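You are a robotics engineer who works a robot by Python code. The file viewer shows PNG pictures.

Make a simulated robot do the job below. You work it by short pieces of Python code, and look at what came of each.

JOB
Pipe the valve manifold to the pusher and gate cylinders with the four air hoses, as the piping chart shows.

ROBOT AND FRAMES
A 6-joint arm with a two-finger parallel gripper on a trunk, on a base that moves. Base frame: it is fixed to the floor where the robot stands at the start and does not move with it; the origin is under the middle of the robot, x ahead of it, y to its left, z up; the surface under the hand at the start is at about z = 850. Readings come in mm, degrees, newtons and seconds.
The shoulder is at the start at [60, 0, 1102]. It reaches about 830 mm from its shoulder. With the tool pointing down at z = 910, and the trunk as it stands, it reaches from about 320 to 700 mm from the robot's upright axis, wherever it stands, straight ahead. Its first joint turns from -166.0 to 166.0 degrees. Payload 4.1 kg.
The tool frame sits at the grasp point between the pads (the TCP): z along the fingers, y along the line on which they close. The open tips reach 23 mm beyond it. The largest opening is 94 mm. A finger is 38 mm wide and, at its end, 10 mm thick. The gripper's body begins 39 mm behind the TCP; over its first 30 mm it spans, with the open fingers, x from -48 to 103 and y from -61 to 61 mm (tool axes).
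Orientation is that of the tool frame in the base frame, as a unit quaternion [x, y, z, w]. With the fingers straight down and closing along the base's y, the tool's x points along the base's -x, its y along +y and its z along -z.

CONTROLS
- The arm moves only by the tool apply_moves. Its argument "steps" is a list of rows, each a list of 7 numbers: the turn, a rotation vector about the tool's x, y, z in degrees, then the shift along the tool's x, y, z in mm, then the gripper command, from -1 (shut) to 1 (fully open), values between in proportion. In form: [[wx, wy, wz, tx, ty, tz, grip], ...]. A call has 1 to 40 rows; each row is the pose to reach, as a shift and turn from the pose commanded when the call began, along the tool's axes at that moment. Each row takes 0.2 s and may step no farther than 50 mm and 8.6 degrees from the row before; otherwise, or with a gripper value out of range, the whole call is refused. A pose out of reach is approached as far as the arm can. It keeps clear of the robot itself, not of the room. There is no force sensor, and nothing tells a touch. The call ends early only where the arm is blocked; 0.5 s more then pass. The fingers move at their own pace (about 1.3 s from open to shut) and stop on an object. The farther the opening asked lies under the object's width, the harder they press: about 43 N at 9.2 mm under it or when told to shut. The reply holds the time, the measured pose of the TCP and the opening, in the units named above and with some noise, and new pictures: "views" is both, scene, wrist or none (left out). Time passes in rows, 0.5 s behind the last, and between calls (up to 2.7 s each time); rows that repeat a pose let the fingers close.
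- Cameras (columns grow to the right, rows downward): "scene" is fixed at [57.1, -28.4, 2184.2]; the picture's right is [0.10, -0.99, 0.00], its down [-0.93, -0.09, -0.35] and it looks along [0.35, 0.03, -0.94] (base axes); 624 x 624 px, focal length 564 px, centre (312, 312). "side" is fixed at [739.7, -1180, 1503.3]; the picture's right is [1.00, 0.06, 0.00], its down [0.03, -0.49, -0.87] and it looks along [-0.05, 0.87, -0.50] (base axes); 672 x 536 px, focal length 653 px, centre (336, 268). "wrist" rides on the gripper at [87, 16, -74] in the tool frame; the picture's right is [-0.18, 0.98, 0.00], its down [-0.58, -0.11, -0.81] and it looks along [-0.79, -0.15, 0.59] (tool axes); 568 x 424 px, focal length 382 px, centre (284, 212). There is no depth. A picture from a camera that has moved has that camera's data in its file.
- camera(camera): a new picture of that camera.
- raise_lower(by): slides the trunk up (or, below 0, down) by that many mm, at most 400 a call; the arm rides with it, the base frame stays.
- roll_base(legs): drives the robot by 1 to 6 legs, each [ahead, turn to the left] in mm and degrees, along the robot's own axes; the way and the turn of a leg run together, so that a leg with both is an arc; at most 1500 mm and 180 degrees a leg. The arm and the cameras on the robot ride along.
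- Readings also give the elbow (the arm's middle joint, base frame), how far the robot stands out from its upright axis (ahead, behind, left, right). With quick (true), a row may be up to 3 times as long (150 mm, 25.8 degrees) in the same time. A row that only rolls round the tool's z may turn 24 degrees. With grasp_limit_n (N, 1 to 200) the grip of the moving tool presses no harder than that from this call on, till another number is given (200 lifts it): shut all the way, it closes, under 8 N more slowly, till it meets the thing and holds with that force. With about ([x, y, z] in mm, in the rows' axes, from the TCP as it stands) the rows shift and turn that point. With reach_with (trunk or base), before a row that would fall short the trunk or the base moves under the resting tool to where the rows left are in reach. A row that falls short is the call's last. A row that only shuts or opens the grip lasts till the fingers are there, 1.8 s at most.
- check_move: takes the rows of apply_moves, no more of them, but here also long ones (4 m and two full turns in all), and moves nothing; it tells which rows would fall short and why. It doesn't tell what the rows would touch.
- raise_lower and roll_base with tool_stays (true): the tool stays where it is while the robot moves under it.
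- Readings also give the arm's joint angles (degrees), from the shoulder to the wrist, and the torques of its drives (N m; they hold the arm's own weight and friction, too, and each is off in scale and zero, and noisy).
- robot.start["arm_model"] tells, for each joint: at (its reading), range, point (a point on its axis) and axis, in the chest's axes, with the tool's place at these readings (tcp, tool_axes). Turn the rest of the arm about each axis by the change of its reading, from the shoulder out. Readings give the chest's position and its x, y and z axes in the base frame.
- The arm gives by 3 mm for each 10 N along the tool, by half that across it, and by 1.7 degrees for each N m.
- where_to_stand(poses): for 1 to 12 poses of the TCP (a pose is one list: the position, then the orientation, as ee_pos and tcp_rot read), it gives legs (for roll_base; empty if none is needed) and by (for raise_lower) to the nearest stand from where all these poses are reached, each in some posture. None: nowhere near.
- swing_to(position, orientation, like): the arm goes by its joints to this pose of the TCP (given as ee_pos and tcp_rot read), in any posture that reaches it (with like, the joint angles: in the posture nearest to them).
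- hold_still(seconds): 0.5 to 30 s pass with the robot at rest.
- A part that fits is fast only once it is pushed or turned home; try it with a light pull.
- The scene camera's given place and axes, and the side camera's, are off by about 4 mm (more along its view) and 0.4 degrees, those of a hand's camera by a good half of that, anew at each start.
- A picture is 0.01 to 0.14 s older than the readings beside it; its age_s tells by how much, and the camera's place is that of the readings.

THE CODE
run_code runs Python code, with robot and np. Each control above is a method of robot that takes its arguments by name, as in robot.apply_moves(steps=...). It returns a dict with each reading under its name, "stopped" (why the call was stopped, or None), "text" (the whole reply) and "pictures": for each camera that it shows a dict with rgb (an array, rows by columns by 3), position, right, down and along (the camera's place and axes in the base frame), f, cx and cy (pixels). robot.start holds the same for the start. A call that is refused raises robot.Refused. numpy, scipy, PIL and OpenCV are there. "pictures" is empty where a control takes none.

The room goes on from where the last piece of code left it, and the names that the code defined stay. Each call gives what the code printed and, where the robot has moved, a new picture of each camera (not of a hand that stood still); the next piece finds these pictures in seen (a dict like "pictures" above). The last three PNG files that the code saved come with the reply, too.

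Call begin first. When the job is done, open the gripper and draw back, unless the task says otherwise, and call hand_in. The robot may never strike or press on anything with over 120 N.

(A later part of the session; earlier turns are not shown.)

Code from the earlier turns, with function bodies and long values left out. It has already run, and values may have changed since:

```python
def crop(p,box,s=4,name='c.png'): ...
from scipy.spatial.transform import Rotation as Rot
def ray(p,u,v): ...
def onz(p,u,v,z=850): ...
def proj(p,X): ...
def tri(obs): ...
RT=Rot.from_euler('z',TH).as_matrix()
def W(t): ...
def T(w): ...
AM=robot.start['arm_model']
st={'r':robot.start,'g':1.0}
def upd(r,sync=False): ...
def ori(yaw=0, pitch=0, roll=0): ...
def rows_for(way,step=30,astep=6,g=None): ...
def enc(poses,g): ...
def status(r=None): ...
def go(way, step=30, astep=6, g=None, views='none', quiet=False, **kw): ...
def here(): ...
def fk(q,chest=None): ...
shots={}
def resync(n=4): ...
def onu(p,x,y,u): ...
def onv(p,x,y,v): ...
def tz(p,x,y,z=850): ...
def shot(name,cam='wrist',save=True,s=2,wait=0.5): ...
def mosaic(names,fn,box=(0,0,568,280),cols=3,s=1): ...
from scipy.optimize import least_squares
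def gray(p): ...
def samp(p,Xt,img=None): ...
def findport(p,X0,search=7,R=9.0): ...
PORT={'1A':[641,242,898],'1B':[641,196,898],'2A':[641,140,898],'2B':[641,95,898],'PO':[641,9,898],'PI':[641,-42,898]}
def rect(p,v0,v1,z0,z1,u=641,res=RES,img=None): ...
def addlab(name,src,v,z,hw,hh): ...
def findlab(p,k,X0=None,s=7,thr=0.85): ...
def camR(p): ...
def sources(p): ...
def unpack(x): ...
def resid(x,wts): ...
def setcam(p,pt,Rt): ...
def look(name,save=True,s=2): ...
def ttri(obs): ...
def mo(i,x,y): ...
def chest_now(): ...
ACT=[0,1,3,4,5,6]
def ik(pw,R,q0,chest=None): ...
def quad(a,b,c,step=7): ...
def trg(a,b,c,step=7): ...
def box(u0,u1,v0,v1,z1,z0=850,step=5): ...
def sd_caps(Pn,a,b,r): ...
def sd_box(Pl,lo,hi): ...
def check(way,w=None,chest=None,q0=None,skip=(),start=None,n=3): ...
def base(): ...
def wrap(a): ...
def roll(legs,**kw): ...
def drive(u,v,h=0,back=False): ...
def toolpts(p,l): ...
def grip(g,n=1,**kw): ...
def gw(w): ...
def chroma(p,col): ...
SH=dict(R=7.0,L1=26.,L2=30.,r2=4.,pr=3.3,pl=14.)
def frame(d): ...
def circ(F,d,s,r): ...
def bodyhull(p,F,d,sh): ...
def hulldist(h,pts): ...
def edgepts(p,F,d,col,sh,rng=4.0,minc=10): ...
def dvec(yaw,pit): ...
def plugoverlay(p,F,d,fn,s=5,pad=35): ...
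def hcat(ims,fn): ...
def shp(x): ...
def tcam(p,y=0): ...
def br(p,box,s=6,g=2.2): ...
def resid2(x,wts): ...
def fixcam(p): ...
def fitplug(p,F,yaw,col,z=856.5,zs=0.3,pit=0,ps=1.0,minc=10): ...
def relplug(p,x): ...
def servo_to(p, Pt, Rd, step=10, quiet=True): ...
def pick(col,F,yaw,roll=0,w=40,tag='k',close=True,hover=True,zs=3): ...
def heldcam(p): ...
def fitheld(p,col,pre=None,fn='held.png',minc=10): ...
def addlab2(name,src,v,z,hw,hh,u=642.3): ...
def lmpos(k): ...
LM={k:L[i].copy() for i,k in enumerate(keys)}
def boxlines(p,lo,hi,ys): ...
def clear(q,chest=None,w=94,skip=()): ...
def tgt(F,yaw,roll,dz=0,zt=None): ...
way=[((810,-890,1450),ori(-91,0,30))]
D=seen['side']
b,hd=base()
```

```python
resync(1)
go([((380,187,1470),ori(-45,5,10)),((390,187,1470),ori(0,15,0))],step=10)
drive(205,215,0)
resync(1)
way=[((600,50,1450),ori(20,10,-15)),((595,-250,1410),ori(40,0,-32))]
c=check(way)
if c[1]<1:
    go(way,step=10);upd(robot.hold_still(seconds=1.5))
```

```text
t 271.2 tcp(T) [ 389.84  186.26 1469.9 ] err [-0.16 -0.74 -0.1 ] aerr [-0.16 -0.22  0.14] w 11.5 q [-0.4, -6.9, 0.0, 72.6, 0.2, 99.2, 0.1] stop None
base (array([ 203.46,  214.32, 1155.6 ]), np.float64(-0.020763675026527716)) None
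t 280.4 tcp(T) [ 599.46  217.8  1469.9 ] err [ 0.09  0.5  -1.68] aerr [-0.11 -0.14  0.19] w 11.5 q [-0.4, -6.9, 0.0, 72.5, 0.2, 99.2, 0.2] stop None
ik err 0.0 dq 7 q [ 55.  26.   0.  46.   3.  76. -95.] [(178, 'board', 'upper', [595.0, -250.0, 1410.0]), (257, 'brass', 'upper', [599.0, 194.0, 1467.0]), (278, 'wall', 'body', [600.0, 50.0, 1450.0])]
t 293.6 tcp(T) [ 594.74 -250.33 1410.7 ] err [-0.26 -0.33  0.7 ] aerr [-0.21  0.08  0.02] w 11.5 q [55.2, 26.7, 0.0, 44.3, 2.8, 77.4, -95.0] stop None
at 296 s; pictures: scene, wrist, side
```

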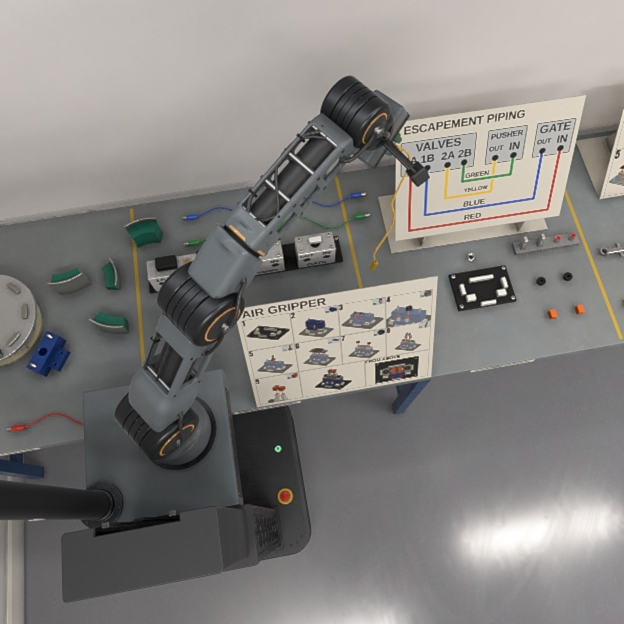

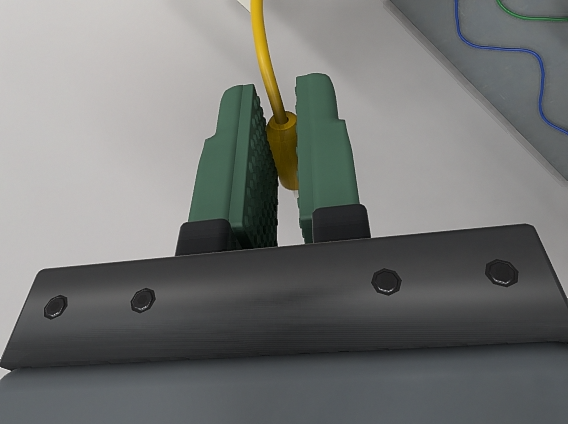

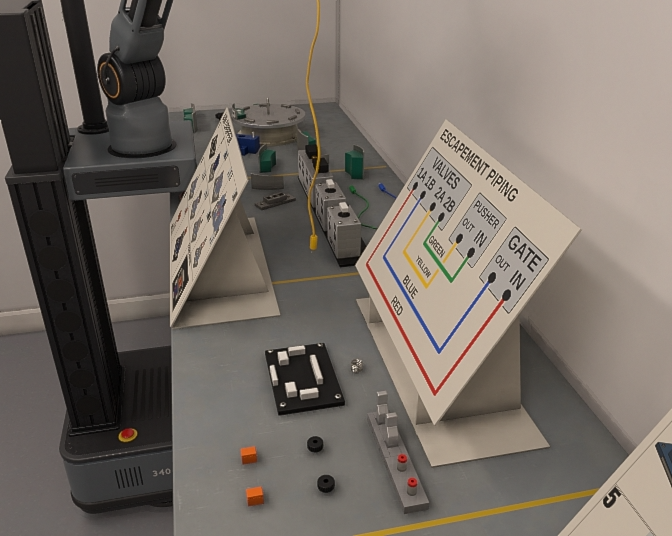

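```python
S=seen['scene'];D=seen['side'];print(ttri([(S,373,267),(D,313,243)]))
way=[((595,-255,1355),ori(40,0,-32)),((595,-200,1310),ori(40,0,-28)),((595,-110,1230),ori(40,0,-20)),((597,-20,1130),ori(35,0,-10))]
c=check(way)
go(way,step=12)
```

```text
(array([ 581.49, -289.29,  949.82]), [[0.2, 1.3], [1.6, -0.8]])
ik err 0.0 dq 8 q [ 33.   8.   0. 116.  -5.  47. -65.] [(70, 'board', 'cam', [597.0, -20.0, 1130.0]), (157, 'rail', 'fing', [597.0, -20.0, 1130.0]), (237, 'chart', 'fing', [595.0, -218.0, 1325.0])]
t 305.5 tcp(T) [ 598.18  -21.72 1130.4 ] err [ 1.18 -1.72  0.4 ] aerr [-0.14  0.1  -0.29] w 11.5 q [33.5, 8.1, 0.0, 115.0, -5.0, 47.9, -65.6] stop None
at 306 s; pictures: scene, wrist, side
```

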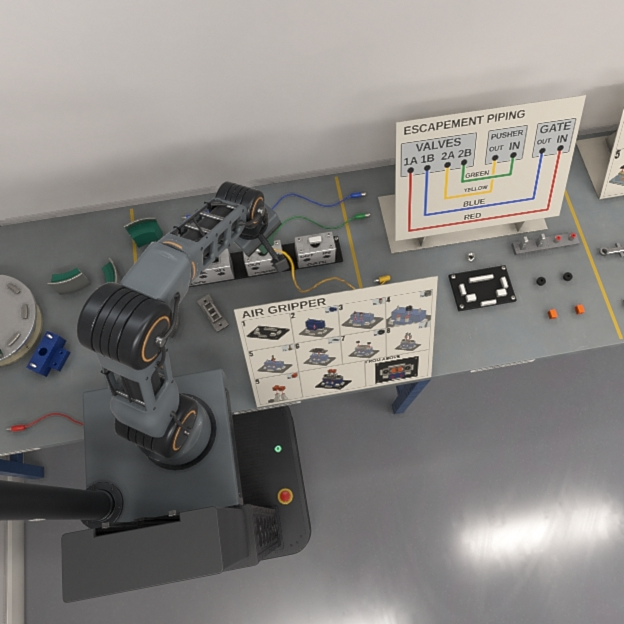

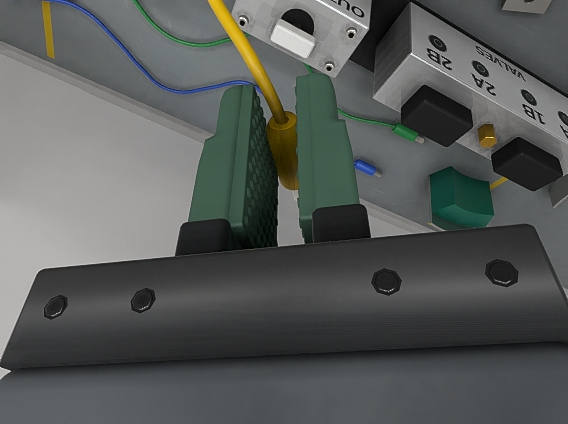

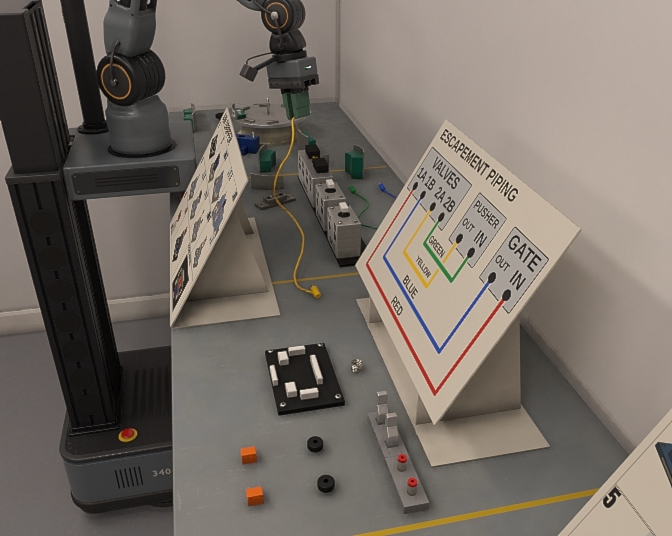

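```python
def localize(p,verbose=True):
    pt0,Rt0=p['tool'];q=p
    for it in range(2):
        ob=[]
        for k,X in LM.items():
            uv=proj(q,W(X))
            if not(5<uv[0]<563 and 3<uv[1]<275) or (W(X)-q['position'])@q['along']<10: continue
            try: f=findport(q,X,search=3.5 if it==0 else 1.5) if k in PORT else findlab(q,k,X,s=4 if it==0 else 2,thr=0.9)
            except Exception: f=None
            if f and (k not in PORT or (f['n']>=40 and abs(f['R']-9)<0.25 and f['sd']<0.2)): ob.append((k,f['uv']))
        if len(ob)<2: print('few landmarks',ob);return None
        def cam(x): return setcam(p,pt0+x[:3],Rot.from_rotvec(x[3:]/57.3).as_matrix()@Rt0)
        Xs=W(np.array([LM[k] for k,_ in ob]));U=np.array([u for _,u in ob])
        f=lambda x:np.r_[((proj(cam(x),Xs)-U)/0.15).ravel(),x[:3]/0.8,x[3:]/0.06]
        so=least_squares(f,np.zeros(6),loss='soft_l1');q=cam(so.x)
    cov=np.linalg.inv(so.jac.T@so.jac)
    if verbose: print('loc',[k for k,_ in ob],'d',T(so.x[:3]),'rms px',round(so.fun[:-6].std()*0.15,2),'sd',np.sqrt(np.diag(RT.T@cov[:3,:3]@RT)))
    return q
def tipof(q,H):
    pt,Rt=q['tool'];return T(pt+Rt@(H[:3]+dvec(*H[3:])*SH['pl'])),T(Rt@dvec(*H[3:]))
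RI=ori(-0.08,0)
def inspose(port,gap,H,up=0):
    Rt=RT.T@RI;return LM[port]+[-gap,0,up]-Rt@(H[:3]+dvec(*H[3:])*SH['pl'])
p=look('h3',save=False);HELD=fitheld(p,'yellow')
way=[((597,70,1030),ori(20,0)),(inspose('2A',20,HELD,35),RI)]
check(way+[(inspose('2A',3,HELD),RI),(inspose('2A',-13,HELD),RI)],n=4)
go(way,step=12)
p=look('i0');q=localize(p);print(tipof(q,HELD),LM['2A'])
```

```text
held [-21.16   0.08  18.52 179.94   0.66] 66 0.21 tip [-34.36   0.09  18.68]
ik err 0.0 dq 6 q [ 12.  34.   0. 124.   0.  22. -12.] [(2, 'rail', 'fing', [621.0, 137.0, 919.0]), (18, 'board', 'cam', [597.0, 40.0, 1063.0]), (28, 'gray', 'fing', [605.0, 137.0, 919.0]), (60, 'greenF', 'fing', [605.0, 137.0, 919.0])]
t 310.7 tcp(T) [589.23 137.51 954.2 ] err [0.86 0.32 0.1 ] aerr [-0.03  0.23  0.18] w 11.5 q [13.4, 24.8, 0.0, 130.8, 0.0, 24.5, -13.1] stop None
loc ['1A', '1B', 'PO', 'lA', 'l1B', 'lVAL', 'lHER', 'lPUS', 'lOUTp'] d [ 0.13  0.04 -0.79] rms px 0.04 sd [0.08 0.09 0.07]
(array([623.66, 136.64, 935.24]), array([ 1.  , -0.  , -0.01])) [642.74 137.24 900.42]
at 312 s; pictures: scene, wrist, side, held.png, i0.png
```

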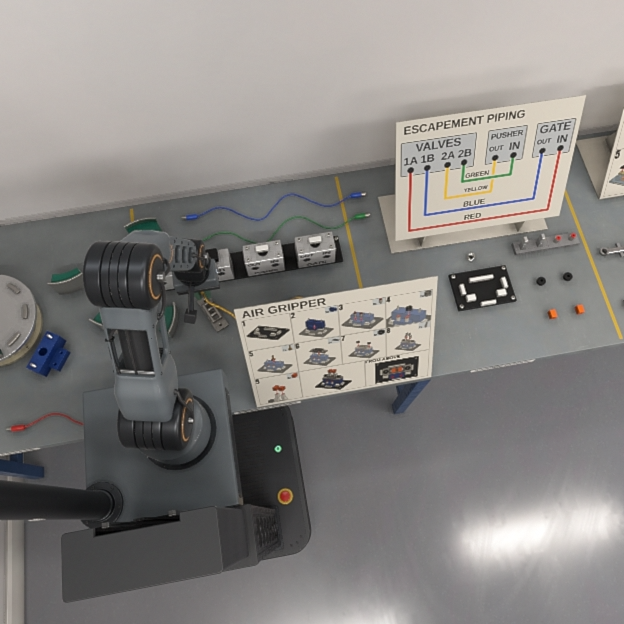

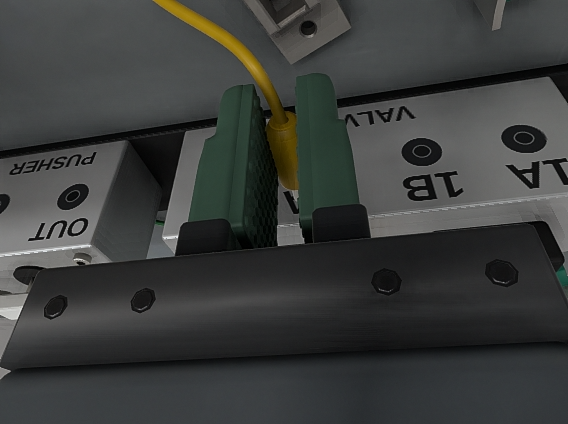

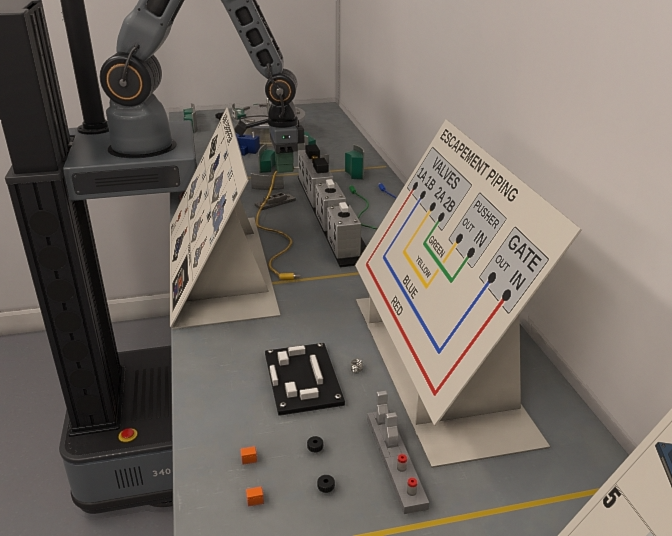

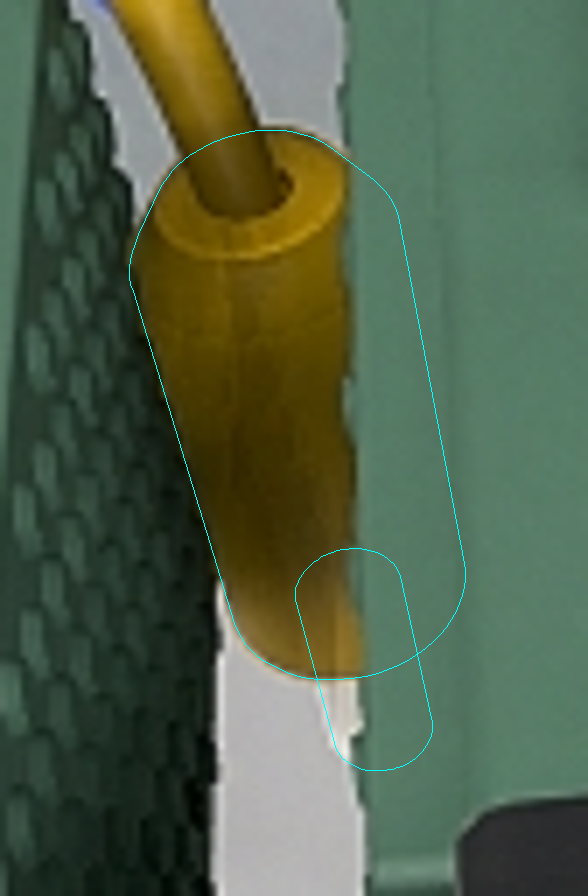

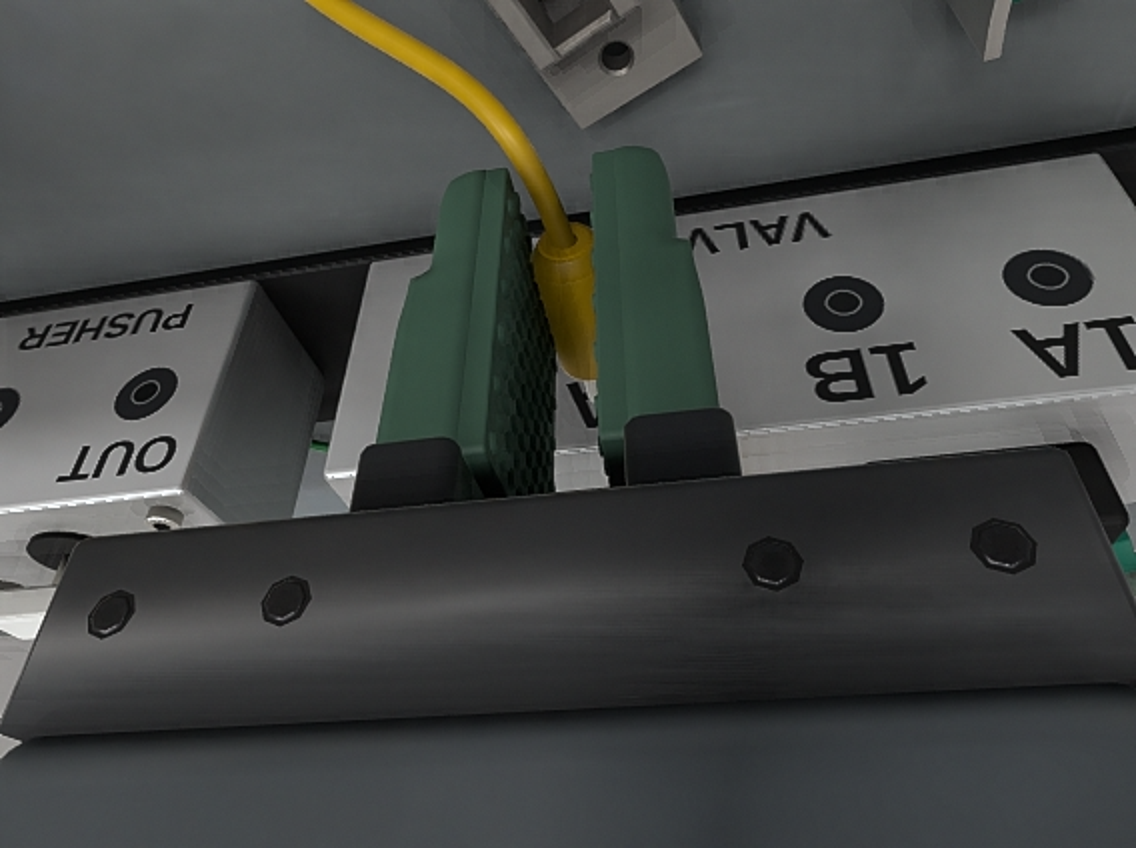

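```python
def heldest(p,col):
    x=fitheld(p,col);a,b=st['pre'];return np.r_[(x[0]+2*a[0])/3,0,(x[2]+2*a[2])/3,180,0]
def align(port,H,gap=3.0,tol=0.25,tag='al'):
    for i in range(5):
        p=look(tag,save=False);q=localize(p,verbose=(i==0))
        tip,d=tipof(q,H);e=tip-(LM[port]+[-gap,0,0]);print('tip err',e,'dir',d)
        if abs(e[1])<tol and abs(e[2])<tol and abs(e[0])<0.8: return q
        servo_to(q,inspose(port,gap,H),RI,step=8)
    return q
H=heldest(shots['i0'],'yellow');print(H)
servo_to(q,inspose('2A',10,H),RI,step=10)
q=align('2A',H)
print(st['r']['joint torques'])
br(q,(200,80,380,250),6,1.6).save('a.png')
```

```text
held [-21.18   0.05  18.49 180.09   0.  ] 66 0.18 tip [-34.38   0.03  18.49]
[-20.66   0.    18.28 180.     0.  ]
loc ['1B', 'PO', 'lVAL', 'lPUS'] d [-0.12 -0.06 -0.57] rms px 0.05 sd [0.11 0.11 0.1 ]
tip err [-6.94 -0.24  0.18] dir [1.   0.   0.01]
tip err [-0.28  0.72 -0.06] dir [ 1. -0. -0.]
tip err [ 0.16  0.26 -0.08] dir [ 1. -0. -0.]
tip err [0.12 0.3  0.14] dir [ 1. -0.  0.]
tip err [-0.03 -0.31 -0.06] dir [1. 0. 0.]
[0.08, -17.84, 0.33, -2.22, -0.03, 0.12, 0.08]
at 318 s; pictures: scene, wrist, side, held.png, a.png
```

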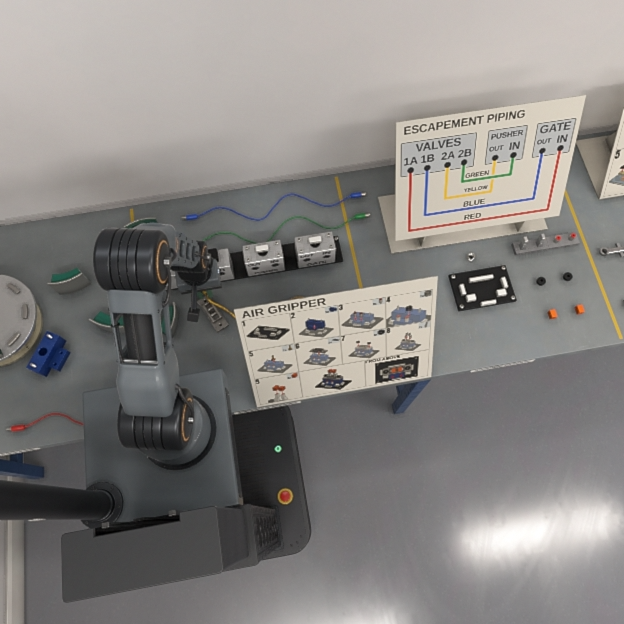

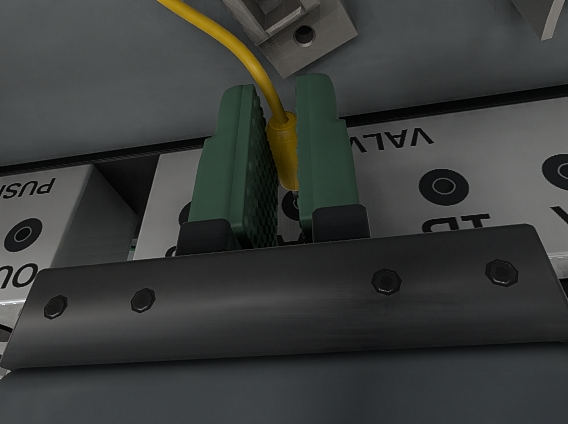

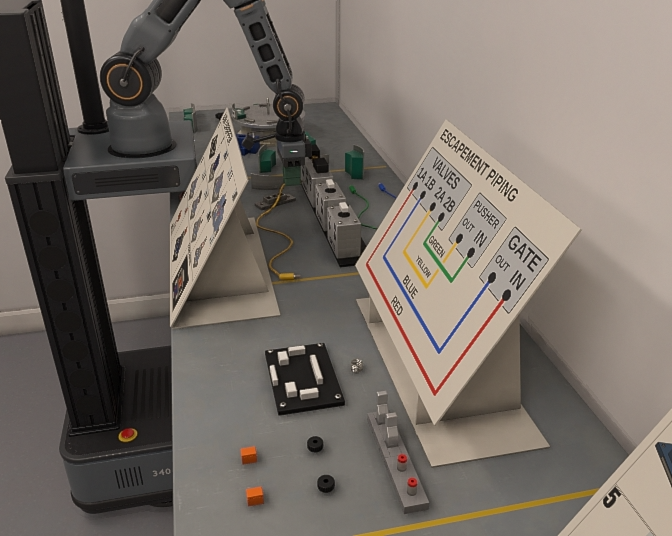

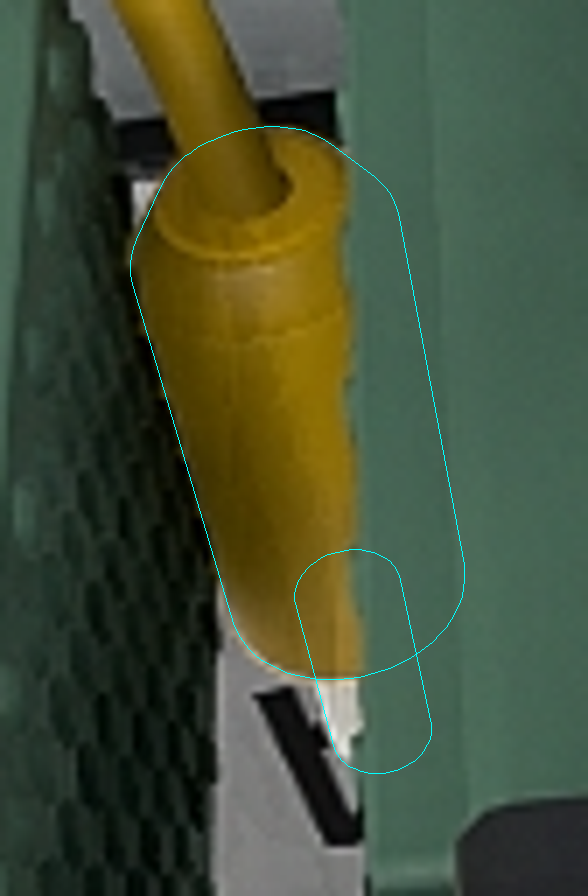

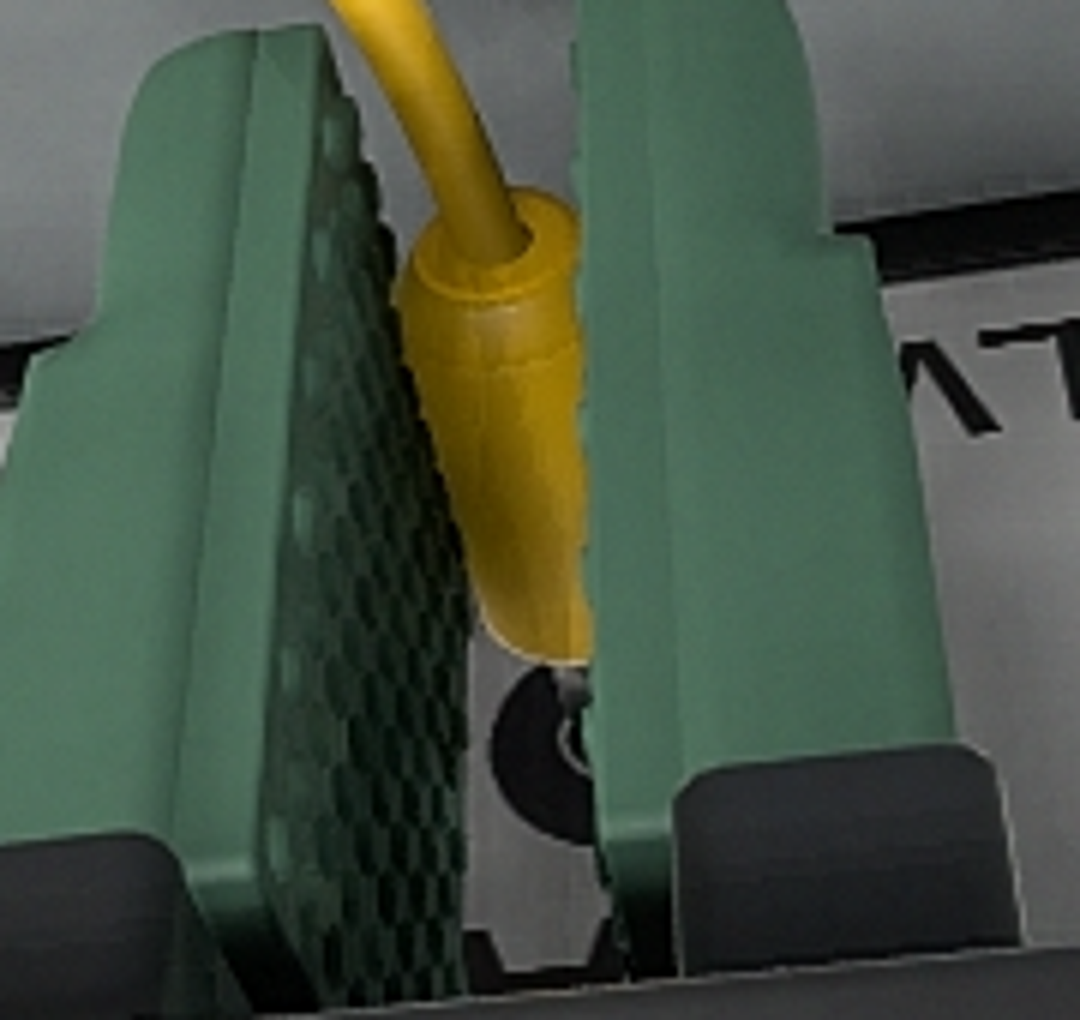

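```python
def jforce(q,dt):
    tcp,Rt,pts,Rs=fk(q);ax=np.array(AM['axis'])
    J=np.array([np.cross(Rs[i]@ax[i],tcp-pts[i])/1000 for i in ACT])
    return T(np.linalg.lstsq(J[:3],np.array(dt)[ACT][:3],rcond=None)[0])
def probe(port,H,ref=None,col=None):
    p=look('pr',save=False);q=localize(p,verbose=False) or p
    tip,d=tipof(q,H);e=tip-LM[port];off=T(q['tool'][0]-q['cmd'][0]);tq=np.array(st['r']['joint torques'])
    if ref is None: ref=dict(off=off,tq=tq)
    lag=off-ref['off']
    s='depth %.2f lat %.2f %.2f lag %s F %s dir %s'%(e[0],e[1],e[2],lag,jforce(st['r']['joint angles'],tq-ref['tq']).round(0),d[1:]*57.3)
    print(s);st['q']=q
    return e,lag,ref
e,lag,ref=probe('2A',H)
for i in range(8):
    go([(here()+(2.5,0,0),None)],step=1.3,quiet=True)
    e,lag,_=probe('2A',H,ref)
    if lag[0]<-2.0: break
fitheld(st['q'],'yellow')
br(st['q'],(200,80,380,250),6,1.6).save('a.png')
```

```text
depth -3.00 lat -0.34 -0.06 lag [0. 0. 0.] F [0. 0. 0.] dir [0.09 0.09]
depth -1.44 lat -0.57 -0.18 lag [-0.93 -0.21 -0.09] F [-0.  0.  1.] dir [0.07 0.04]
depth 0.62 lat -0.84 -0.16 lag [-1.37 -0.52 -0.08] F [ 0. -1.  1.] dir [0.1  0.07]
depth 3.07 lat 0.07 0.09 lag [-1.4   0.36  0.21] F [ 2. -1.  1.] dir [ 0.14 -0.01]
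depth 5.48 lat 0.05 0.18 lag [-1.48  0.33  0.32] F [ 2. -1.  3.] dir [ 0.15 -0.03]
depth 6.47 lat 0.08 0.16 lag [-2.93  0.46  0.41] F [3. 3. 4.] dir [-0.   -0.23]
held [-21.38  -0.03  18.43 180.02  -1.15] 68 0.21 tip [-34.57  -0.03  18.16]
at 325 s; pictures: scene, wrist, side, held.png, a.png
```

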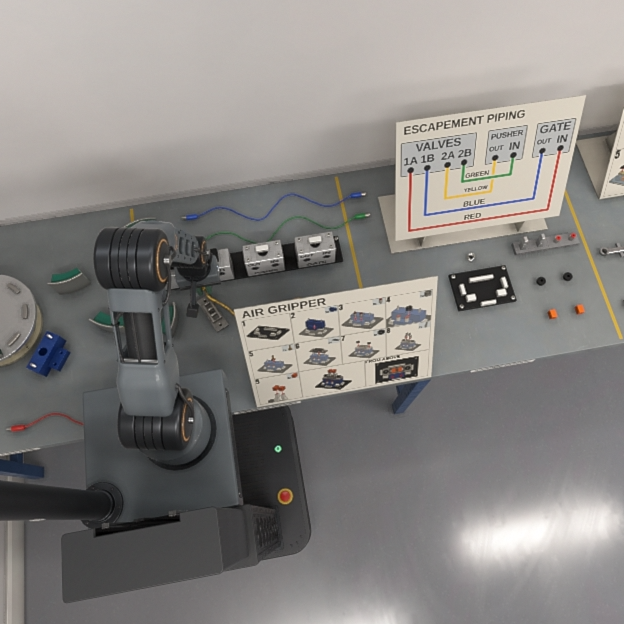

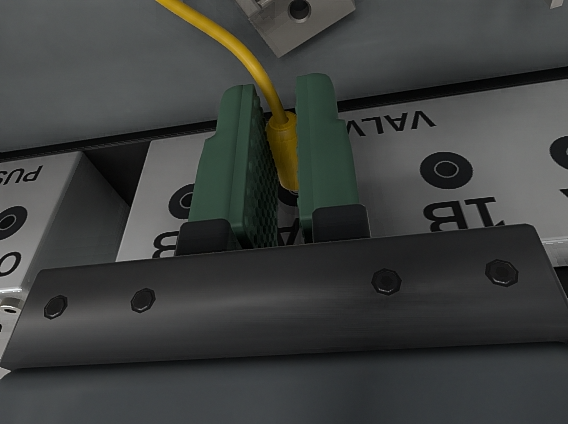

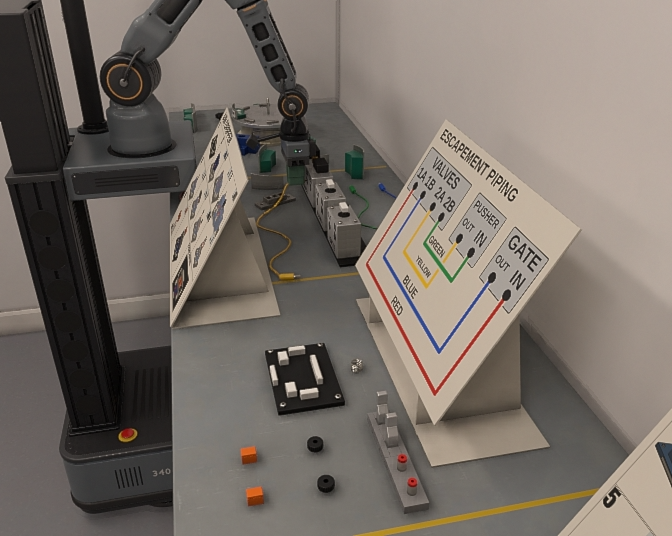

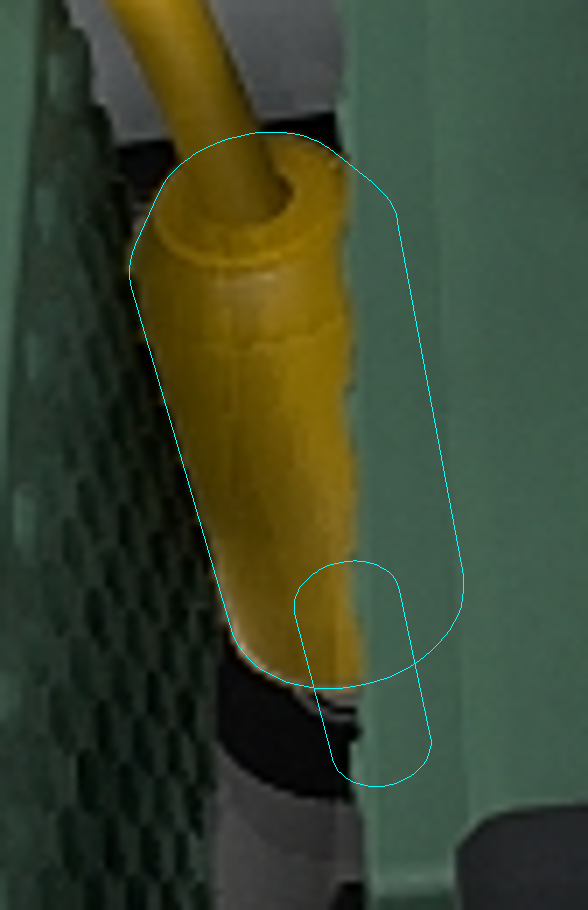

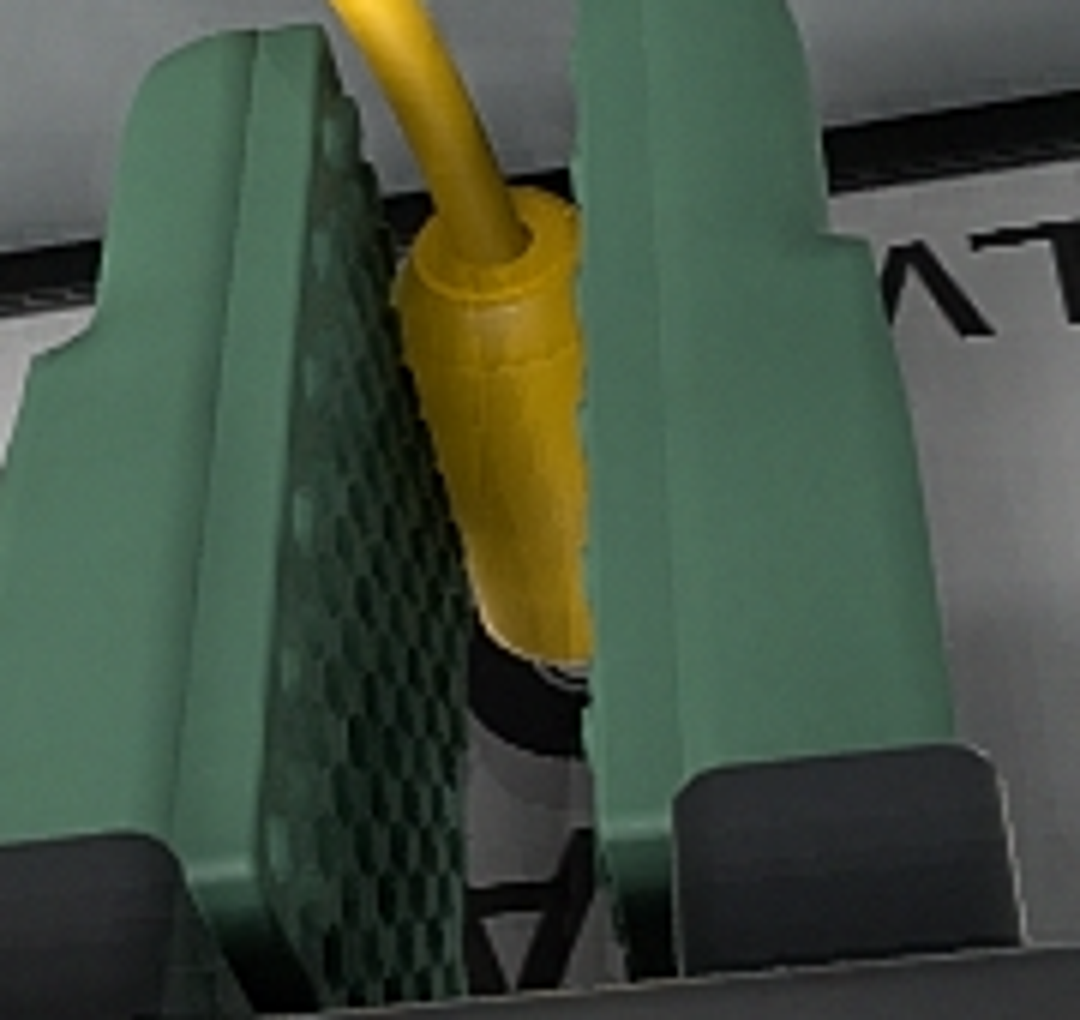

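```python
for i in range(9):
    go([(here()+(1.5,0,0),None)],step=0.8,quiet=True)
    e,lag,_=probe('2A',H,ref)
    if lag[0]<-6.5: break
fitheld(st['q'],'yellow')
br(st['q'],(200,80,380,250),6,1.6).save('a.png')
```

```text
depth 7.07 lat 0.07 0.25 lag [-3.74  0.62  0.66] F [6. 5. 2.] dir [-0.23 -0.51]
depth 7.98 lat 0.12 0.07 lag [-4.29  0.62  0.55] F [6. 5. 5.] dir [-0.16 -0.61]
depth 7.99 lat 0.12 0.09 lag [-5.78  0.6   0.57] F [7. 5. 5.] dir [-0.13 -0.61]
depth 10.48 lat 0.07 0.13 lag [-4.79  0.51  0.61] F [6. 3. 5.] dir [-0.1  -0.61]
depth 12.30 lat 0.03 0.30 lag [-4.54  0.49  0.67] F [7. 3. 1.] dir [-0.1  -0.42]
depth 12.55 lat 0.07 0.16 lag [-5.7   0.53  0.68] F [8. 5. 5.] dir [-0.11 -0.69]
depth 12.55 lat 0.07 0.11 lag [-7.16  0.5   0.71] F [9. 5. 7.] dir [-0.1  -0.81]
held [-21.53  -0.07  18.31 180.21  -1.2 ] 67 0.21 tip [-34.72  -0.11  18.03]
at 333 s; pictures: scene, wrist, side, held.png, a.png
```

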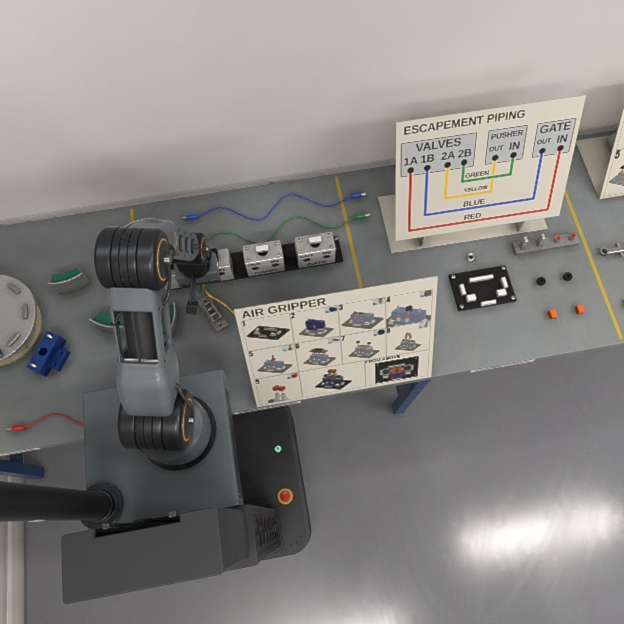

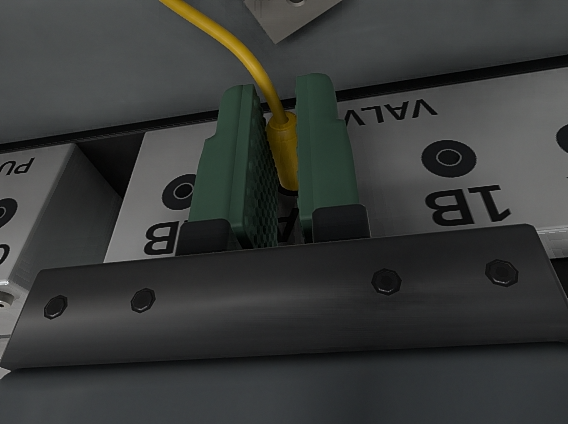

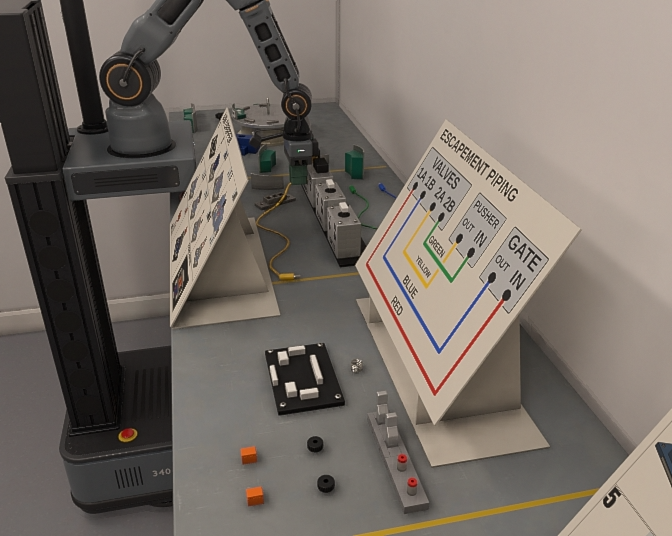

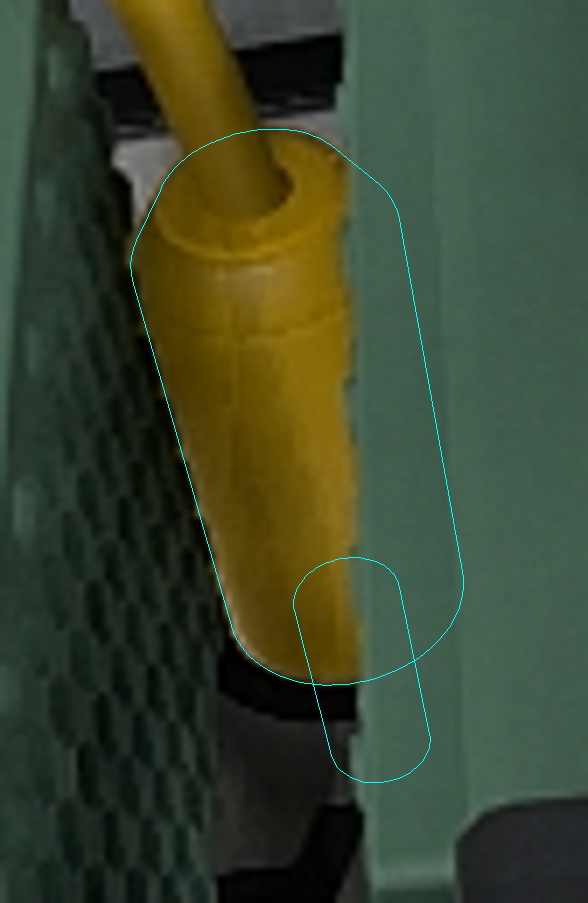

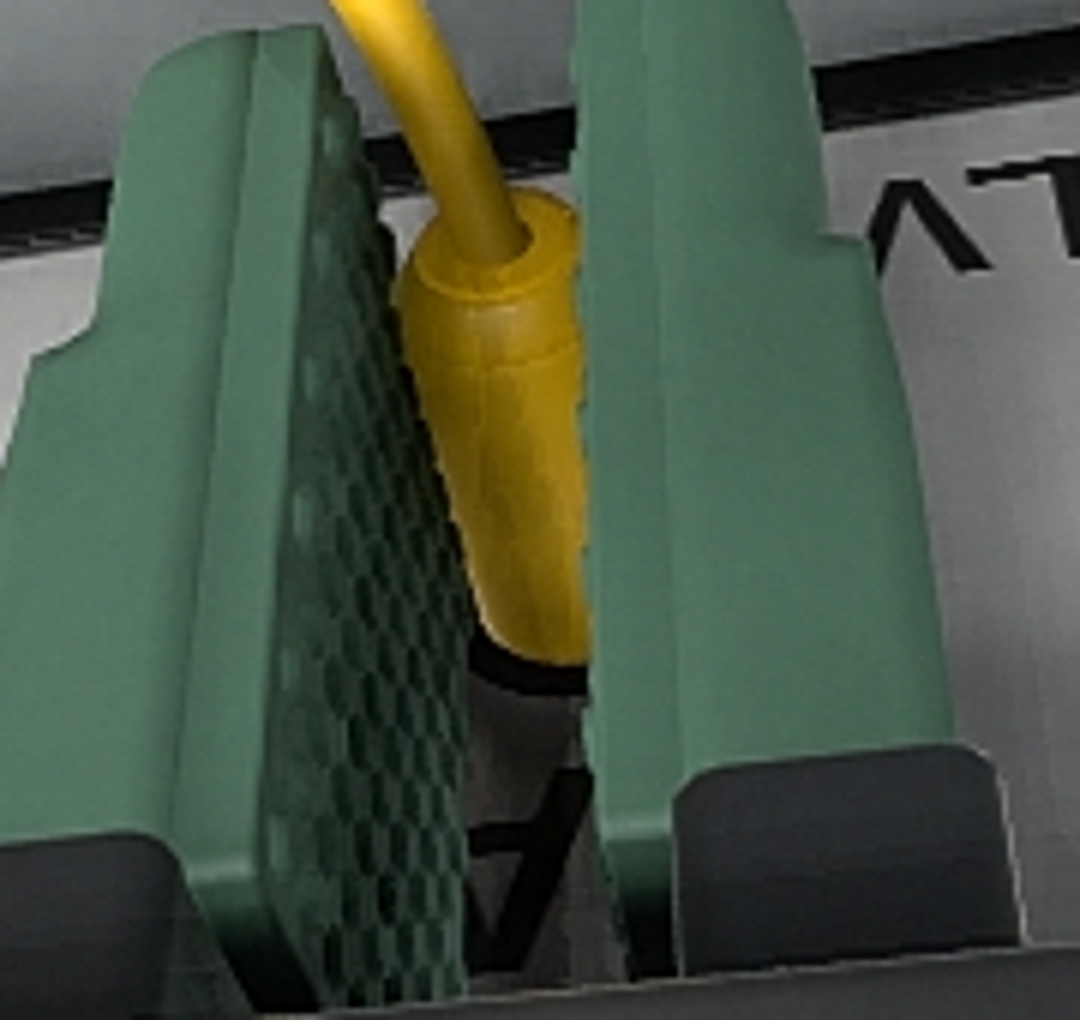

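```python
for i in range(2):
    go([(here()+(1.5,0,0),None)],step=0.8,quiet=True)
    e,lag,_=probe('2A',H,ref)
print('pull')
go([(here()+(lag[0],0,0),None)],step=1.5,quiet=True);e,lag,_=probe('2A',H,ref)
for i in range(2):
    go([(here()+(-1.5,0,0),None)],step=0.8,quiet=True)
    e,lag,_=probe('2A',H,ref)
fitheld(st['q'],'yellow')
```

```text
depth 12.47 lat 0.04 0.20 lag [-8.73  0.45  0.81] F [12.  5.  5.] dir [-0.06 -0.84]
depth 12.56 lat 0.07 0.13 lag [-10.09   0.46   0.81] F [14.  5.  5.] dir [-0.05 -0.97]
pull
depth 12.47 lat 0.01 0.34 lag [-0.37  0.42  0.53] F [-1. -0.  3.] dir [-0.02 -0.12]
depth 12.49 lat 0.02 0.37 lag [1.09 0.44 0.43] F [-4.  1.  2.] dir [-0.02  0.08]
depth 12.41 lat 0.01 0.36 lag [2.47 0.51 0.35] F [-5.  0.  0.] dir [-0.14  0.21]
held [-21.78  -0.09  18.45 180.06  -1.6 ] 68 0.2 tip [-34.97  -0.11  18.08]
at 339 s; pictures: scene, wrist, side, held.png
```

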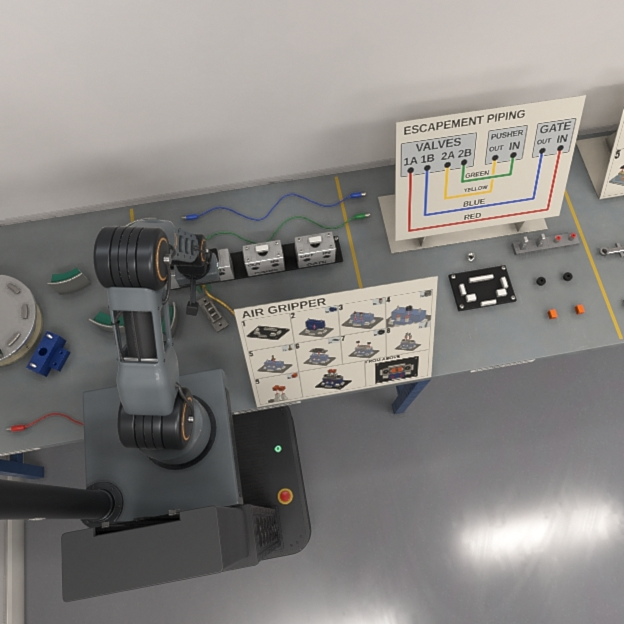

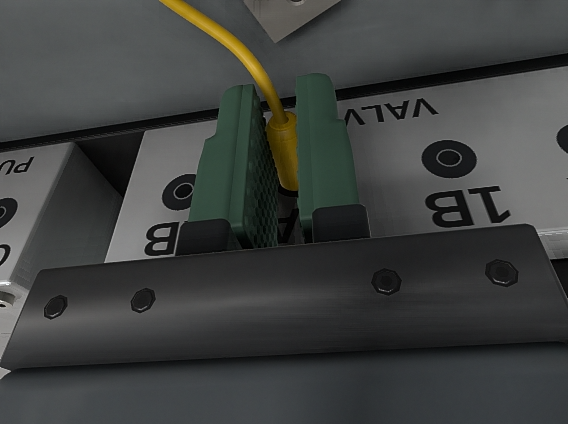

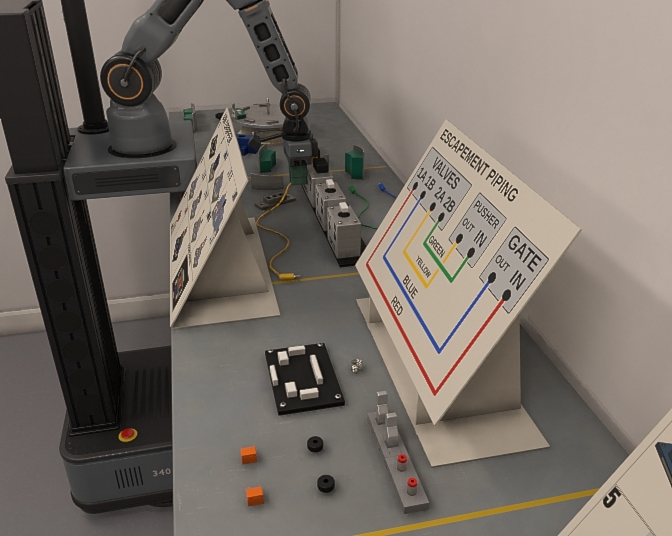

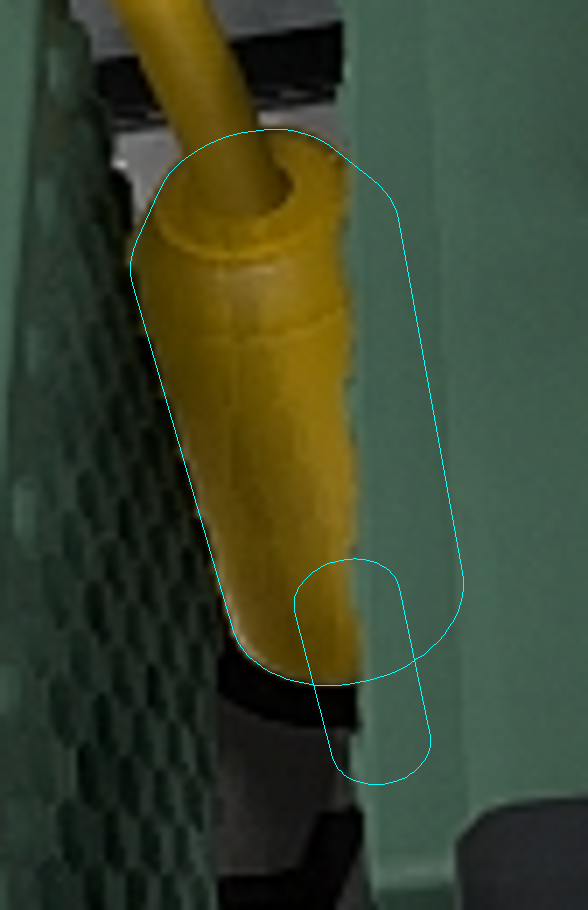

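```python
def release(port,H,ref,lag,col):
    go([(here()+(lag[0]+6,0,0),None)],step=1.5,quiet=True);e,lag,_=probe(port,H,ref)
    go([(here()+(lag[0]+0.7,lag[1],lag[2]),None)],step=1.5,quiet=True)
    grip(gw(28))
    go([(here()+(-4,0,12),None),(here()+(-15,0,45),None)],step=8,quiet=True)
    grip(gw(60))
    return verify(port,col)
def verify(port,col):
    p=look('v'+port);q=localize(p) or p
    x,n,e=fitplug(q,LM[port],0,col,z=LM[port][2],zs=0.3,ps=3);print('seated: collar - port',x[:3]-LM[port],x[3:],n,round(e,2))
    plugoverlay(q,x[:3],dvec(*x[3:]),'a.png',s=6,pad=25);return x
release('2A',H,ref,lag,'yellow')
```

```text
depth 12.63 lat 0.07 0.12 lag [-5.49  0.4   0.63] F [ 6. -0.  6.] dir [ 0.05 -0.68]
t 342.5 tcp(T) [622.33 136.14 920.3 ] err [ 0.8  -1.4   0.81] aerr [-0.3   0.15 -0.02] w 28.5 q [12.2, 34.1, 0.0, 123.1, 0.5, 23.1, -12.7] stop None
t 345.0 tcp(T) [607.09 138.11 966.  ] err [0.56 0.58 1.51] aerr [-0.4   0.02 -0.02] w 60.3 q [12.7, 24.8, 0.0, 127.4, 0.4, 28.1, -13.1] stop None
loc ['1A', 'PO', 'lA', 'l2A', 'lPUS', 'lOUTp'] d [ 0.1   0.04 -0.63] rms px 0.01 sd [0.07 0.09 0.06]
seated: collar - port [ 0.28  0.03 -0.02] [-0.14  1.37] 106 0.18
at 346 s; pictures: scene, wrist, side, v2A.png, a.png
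```

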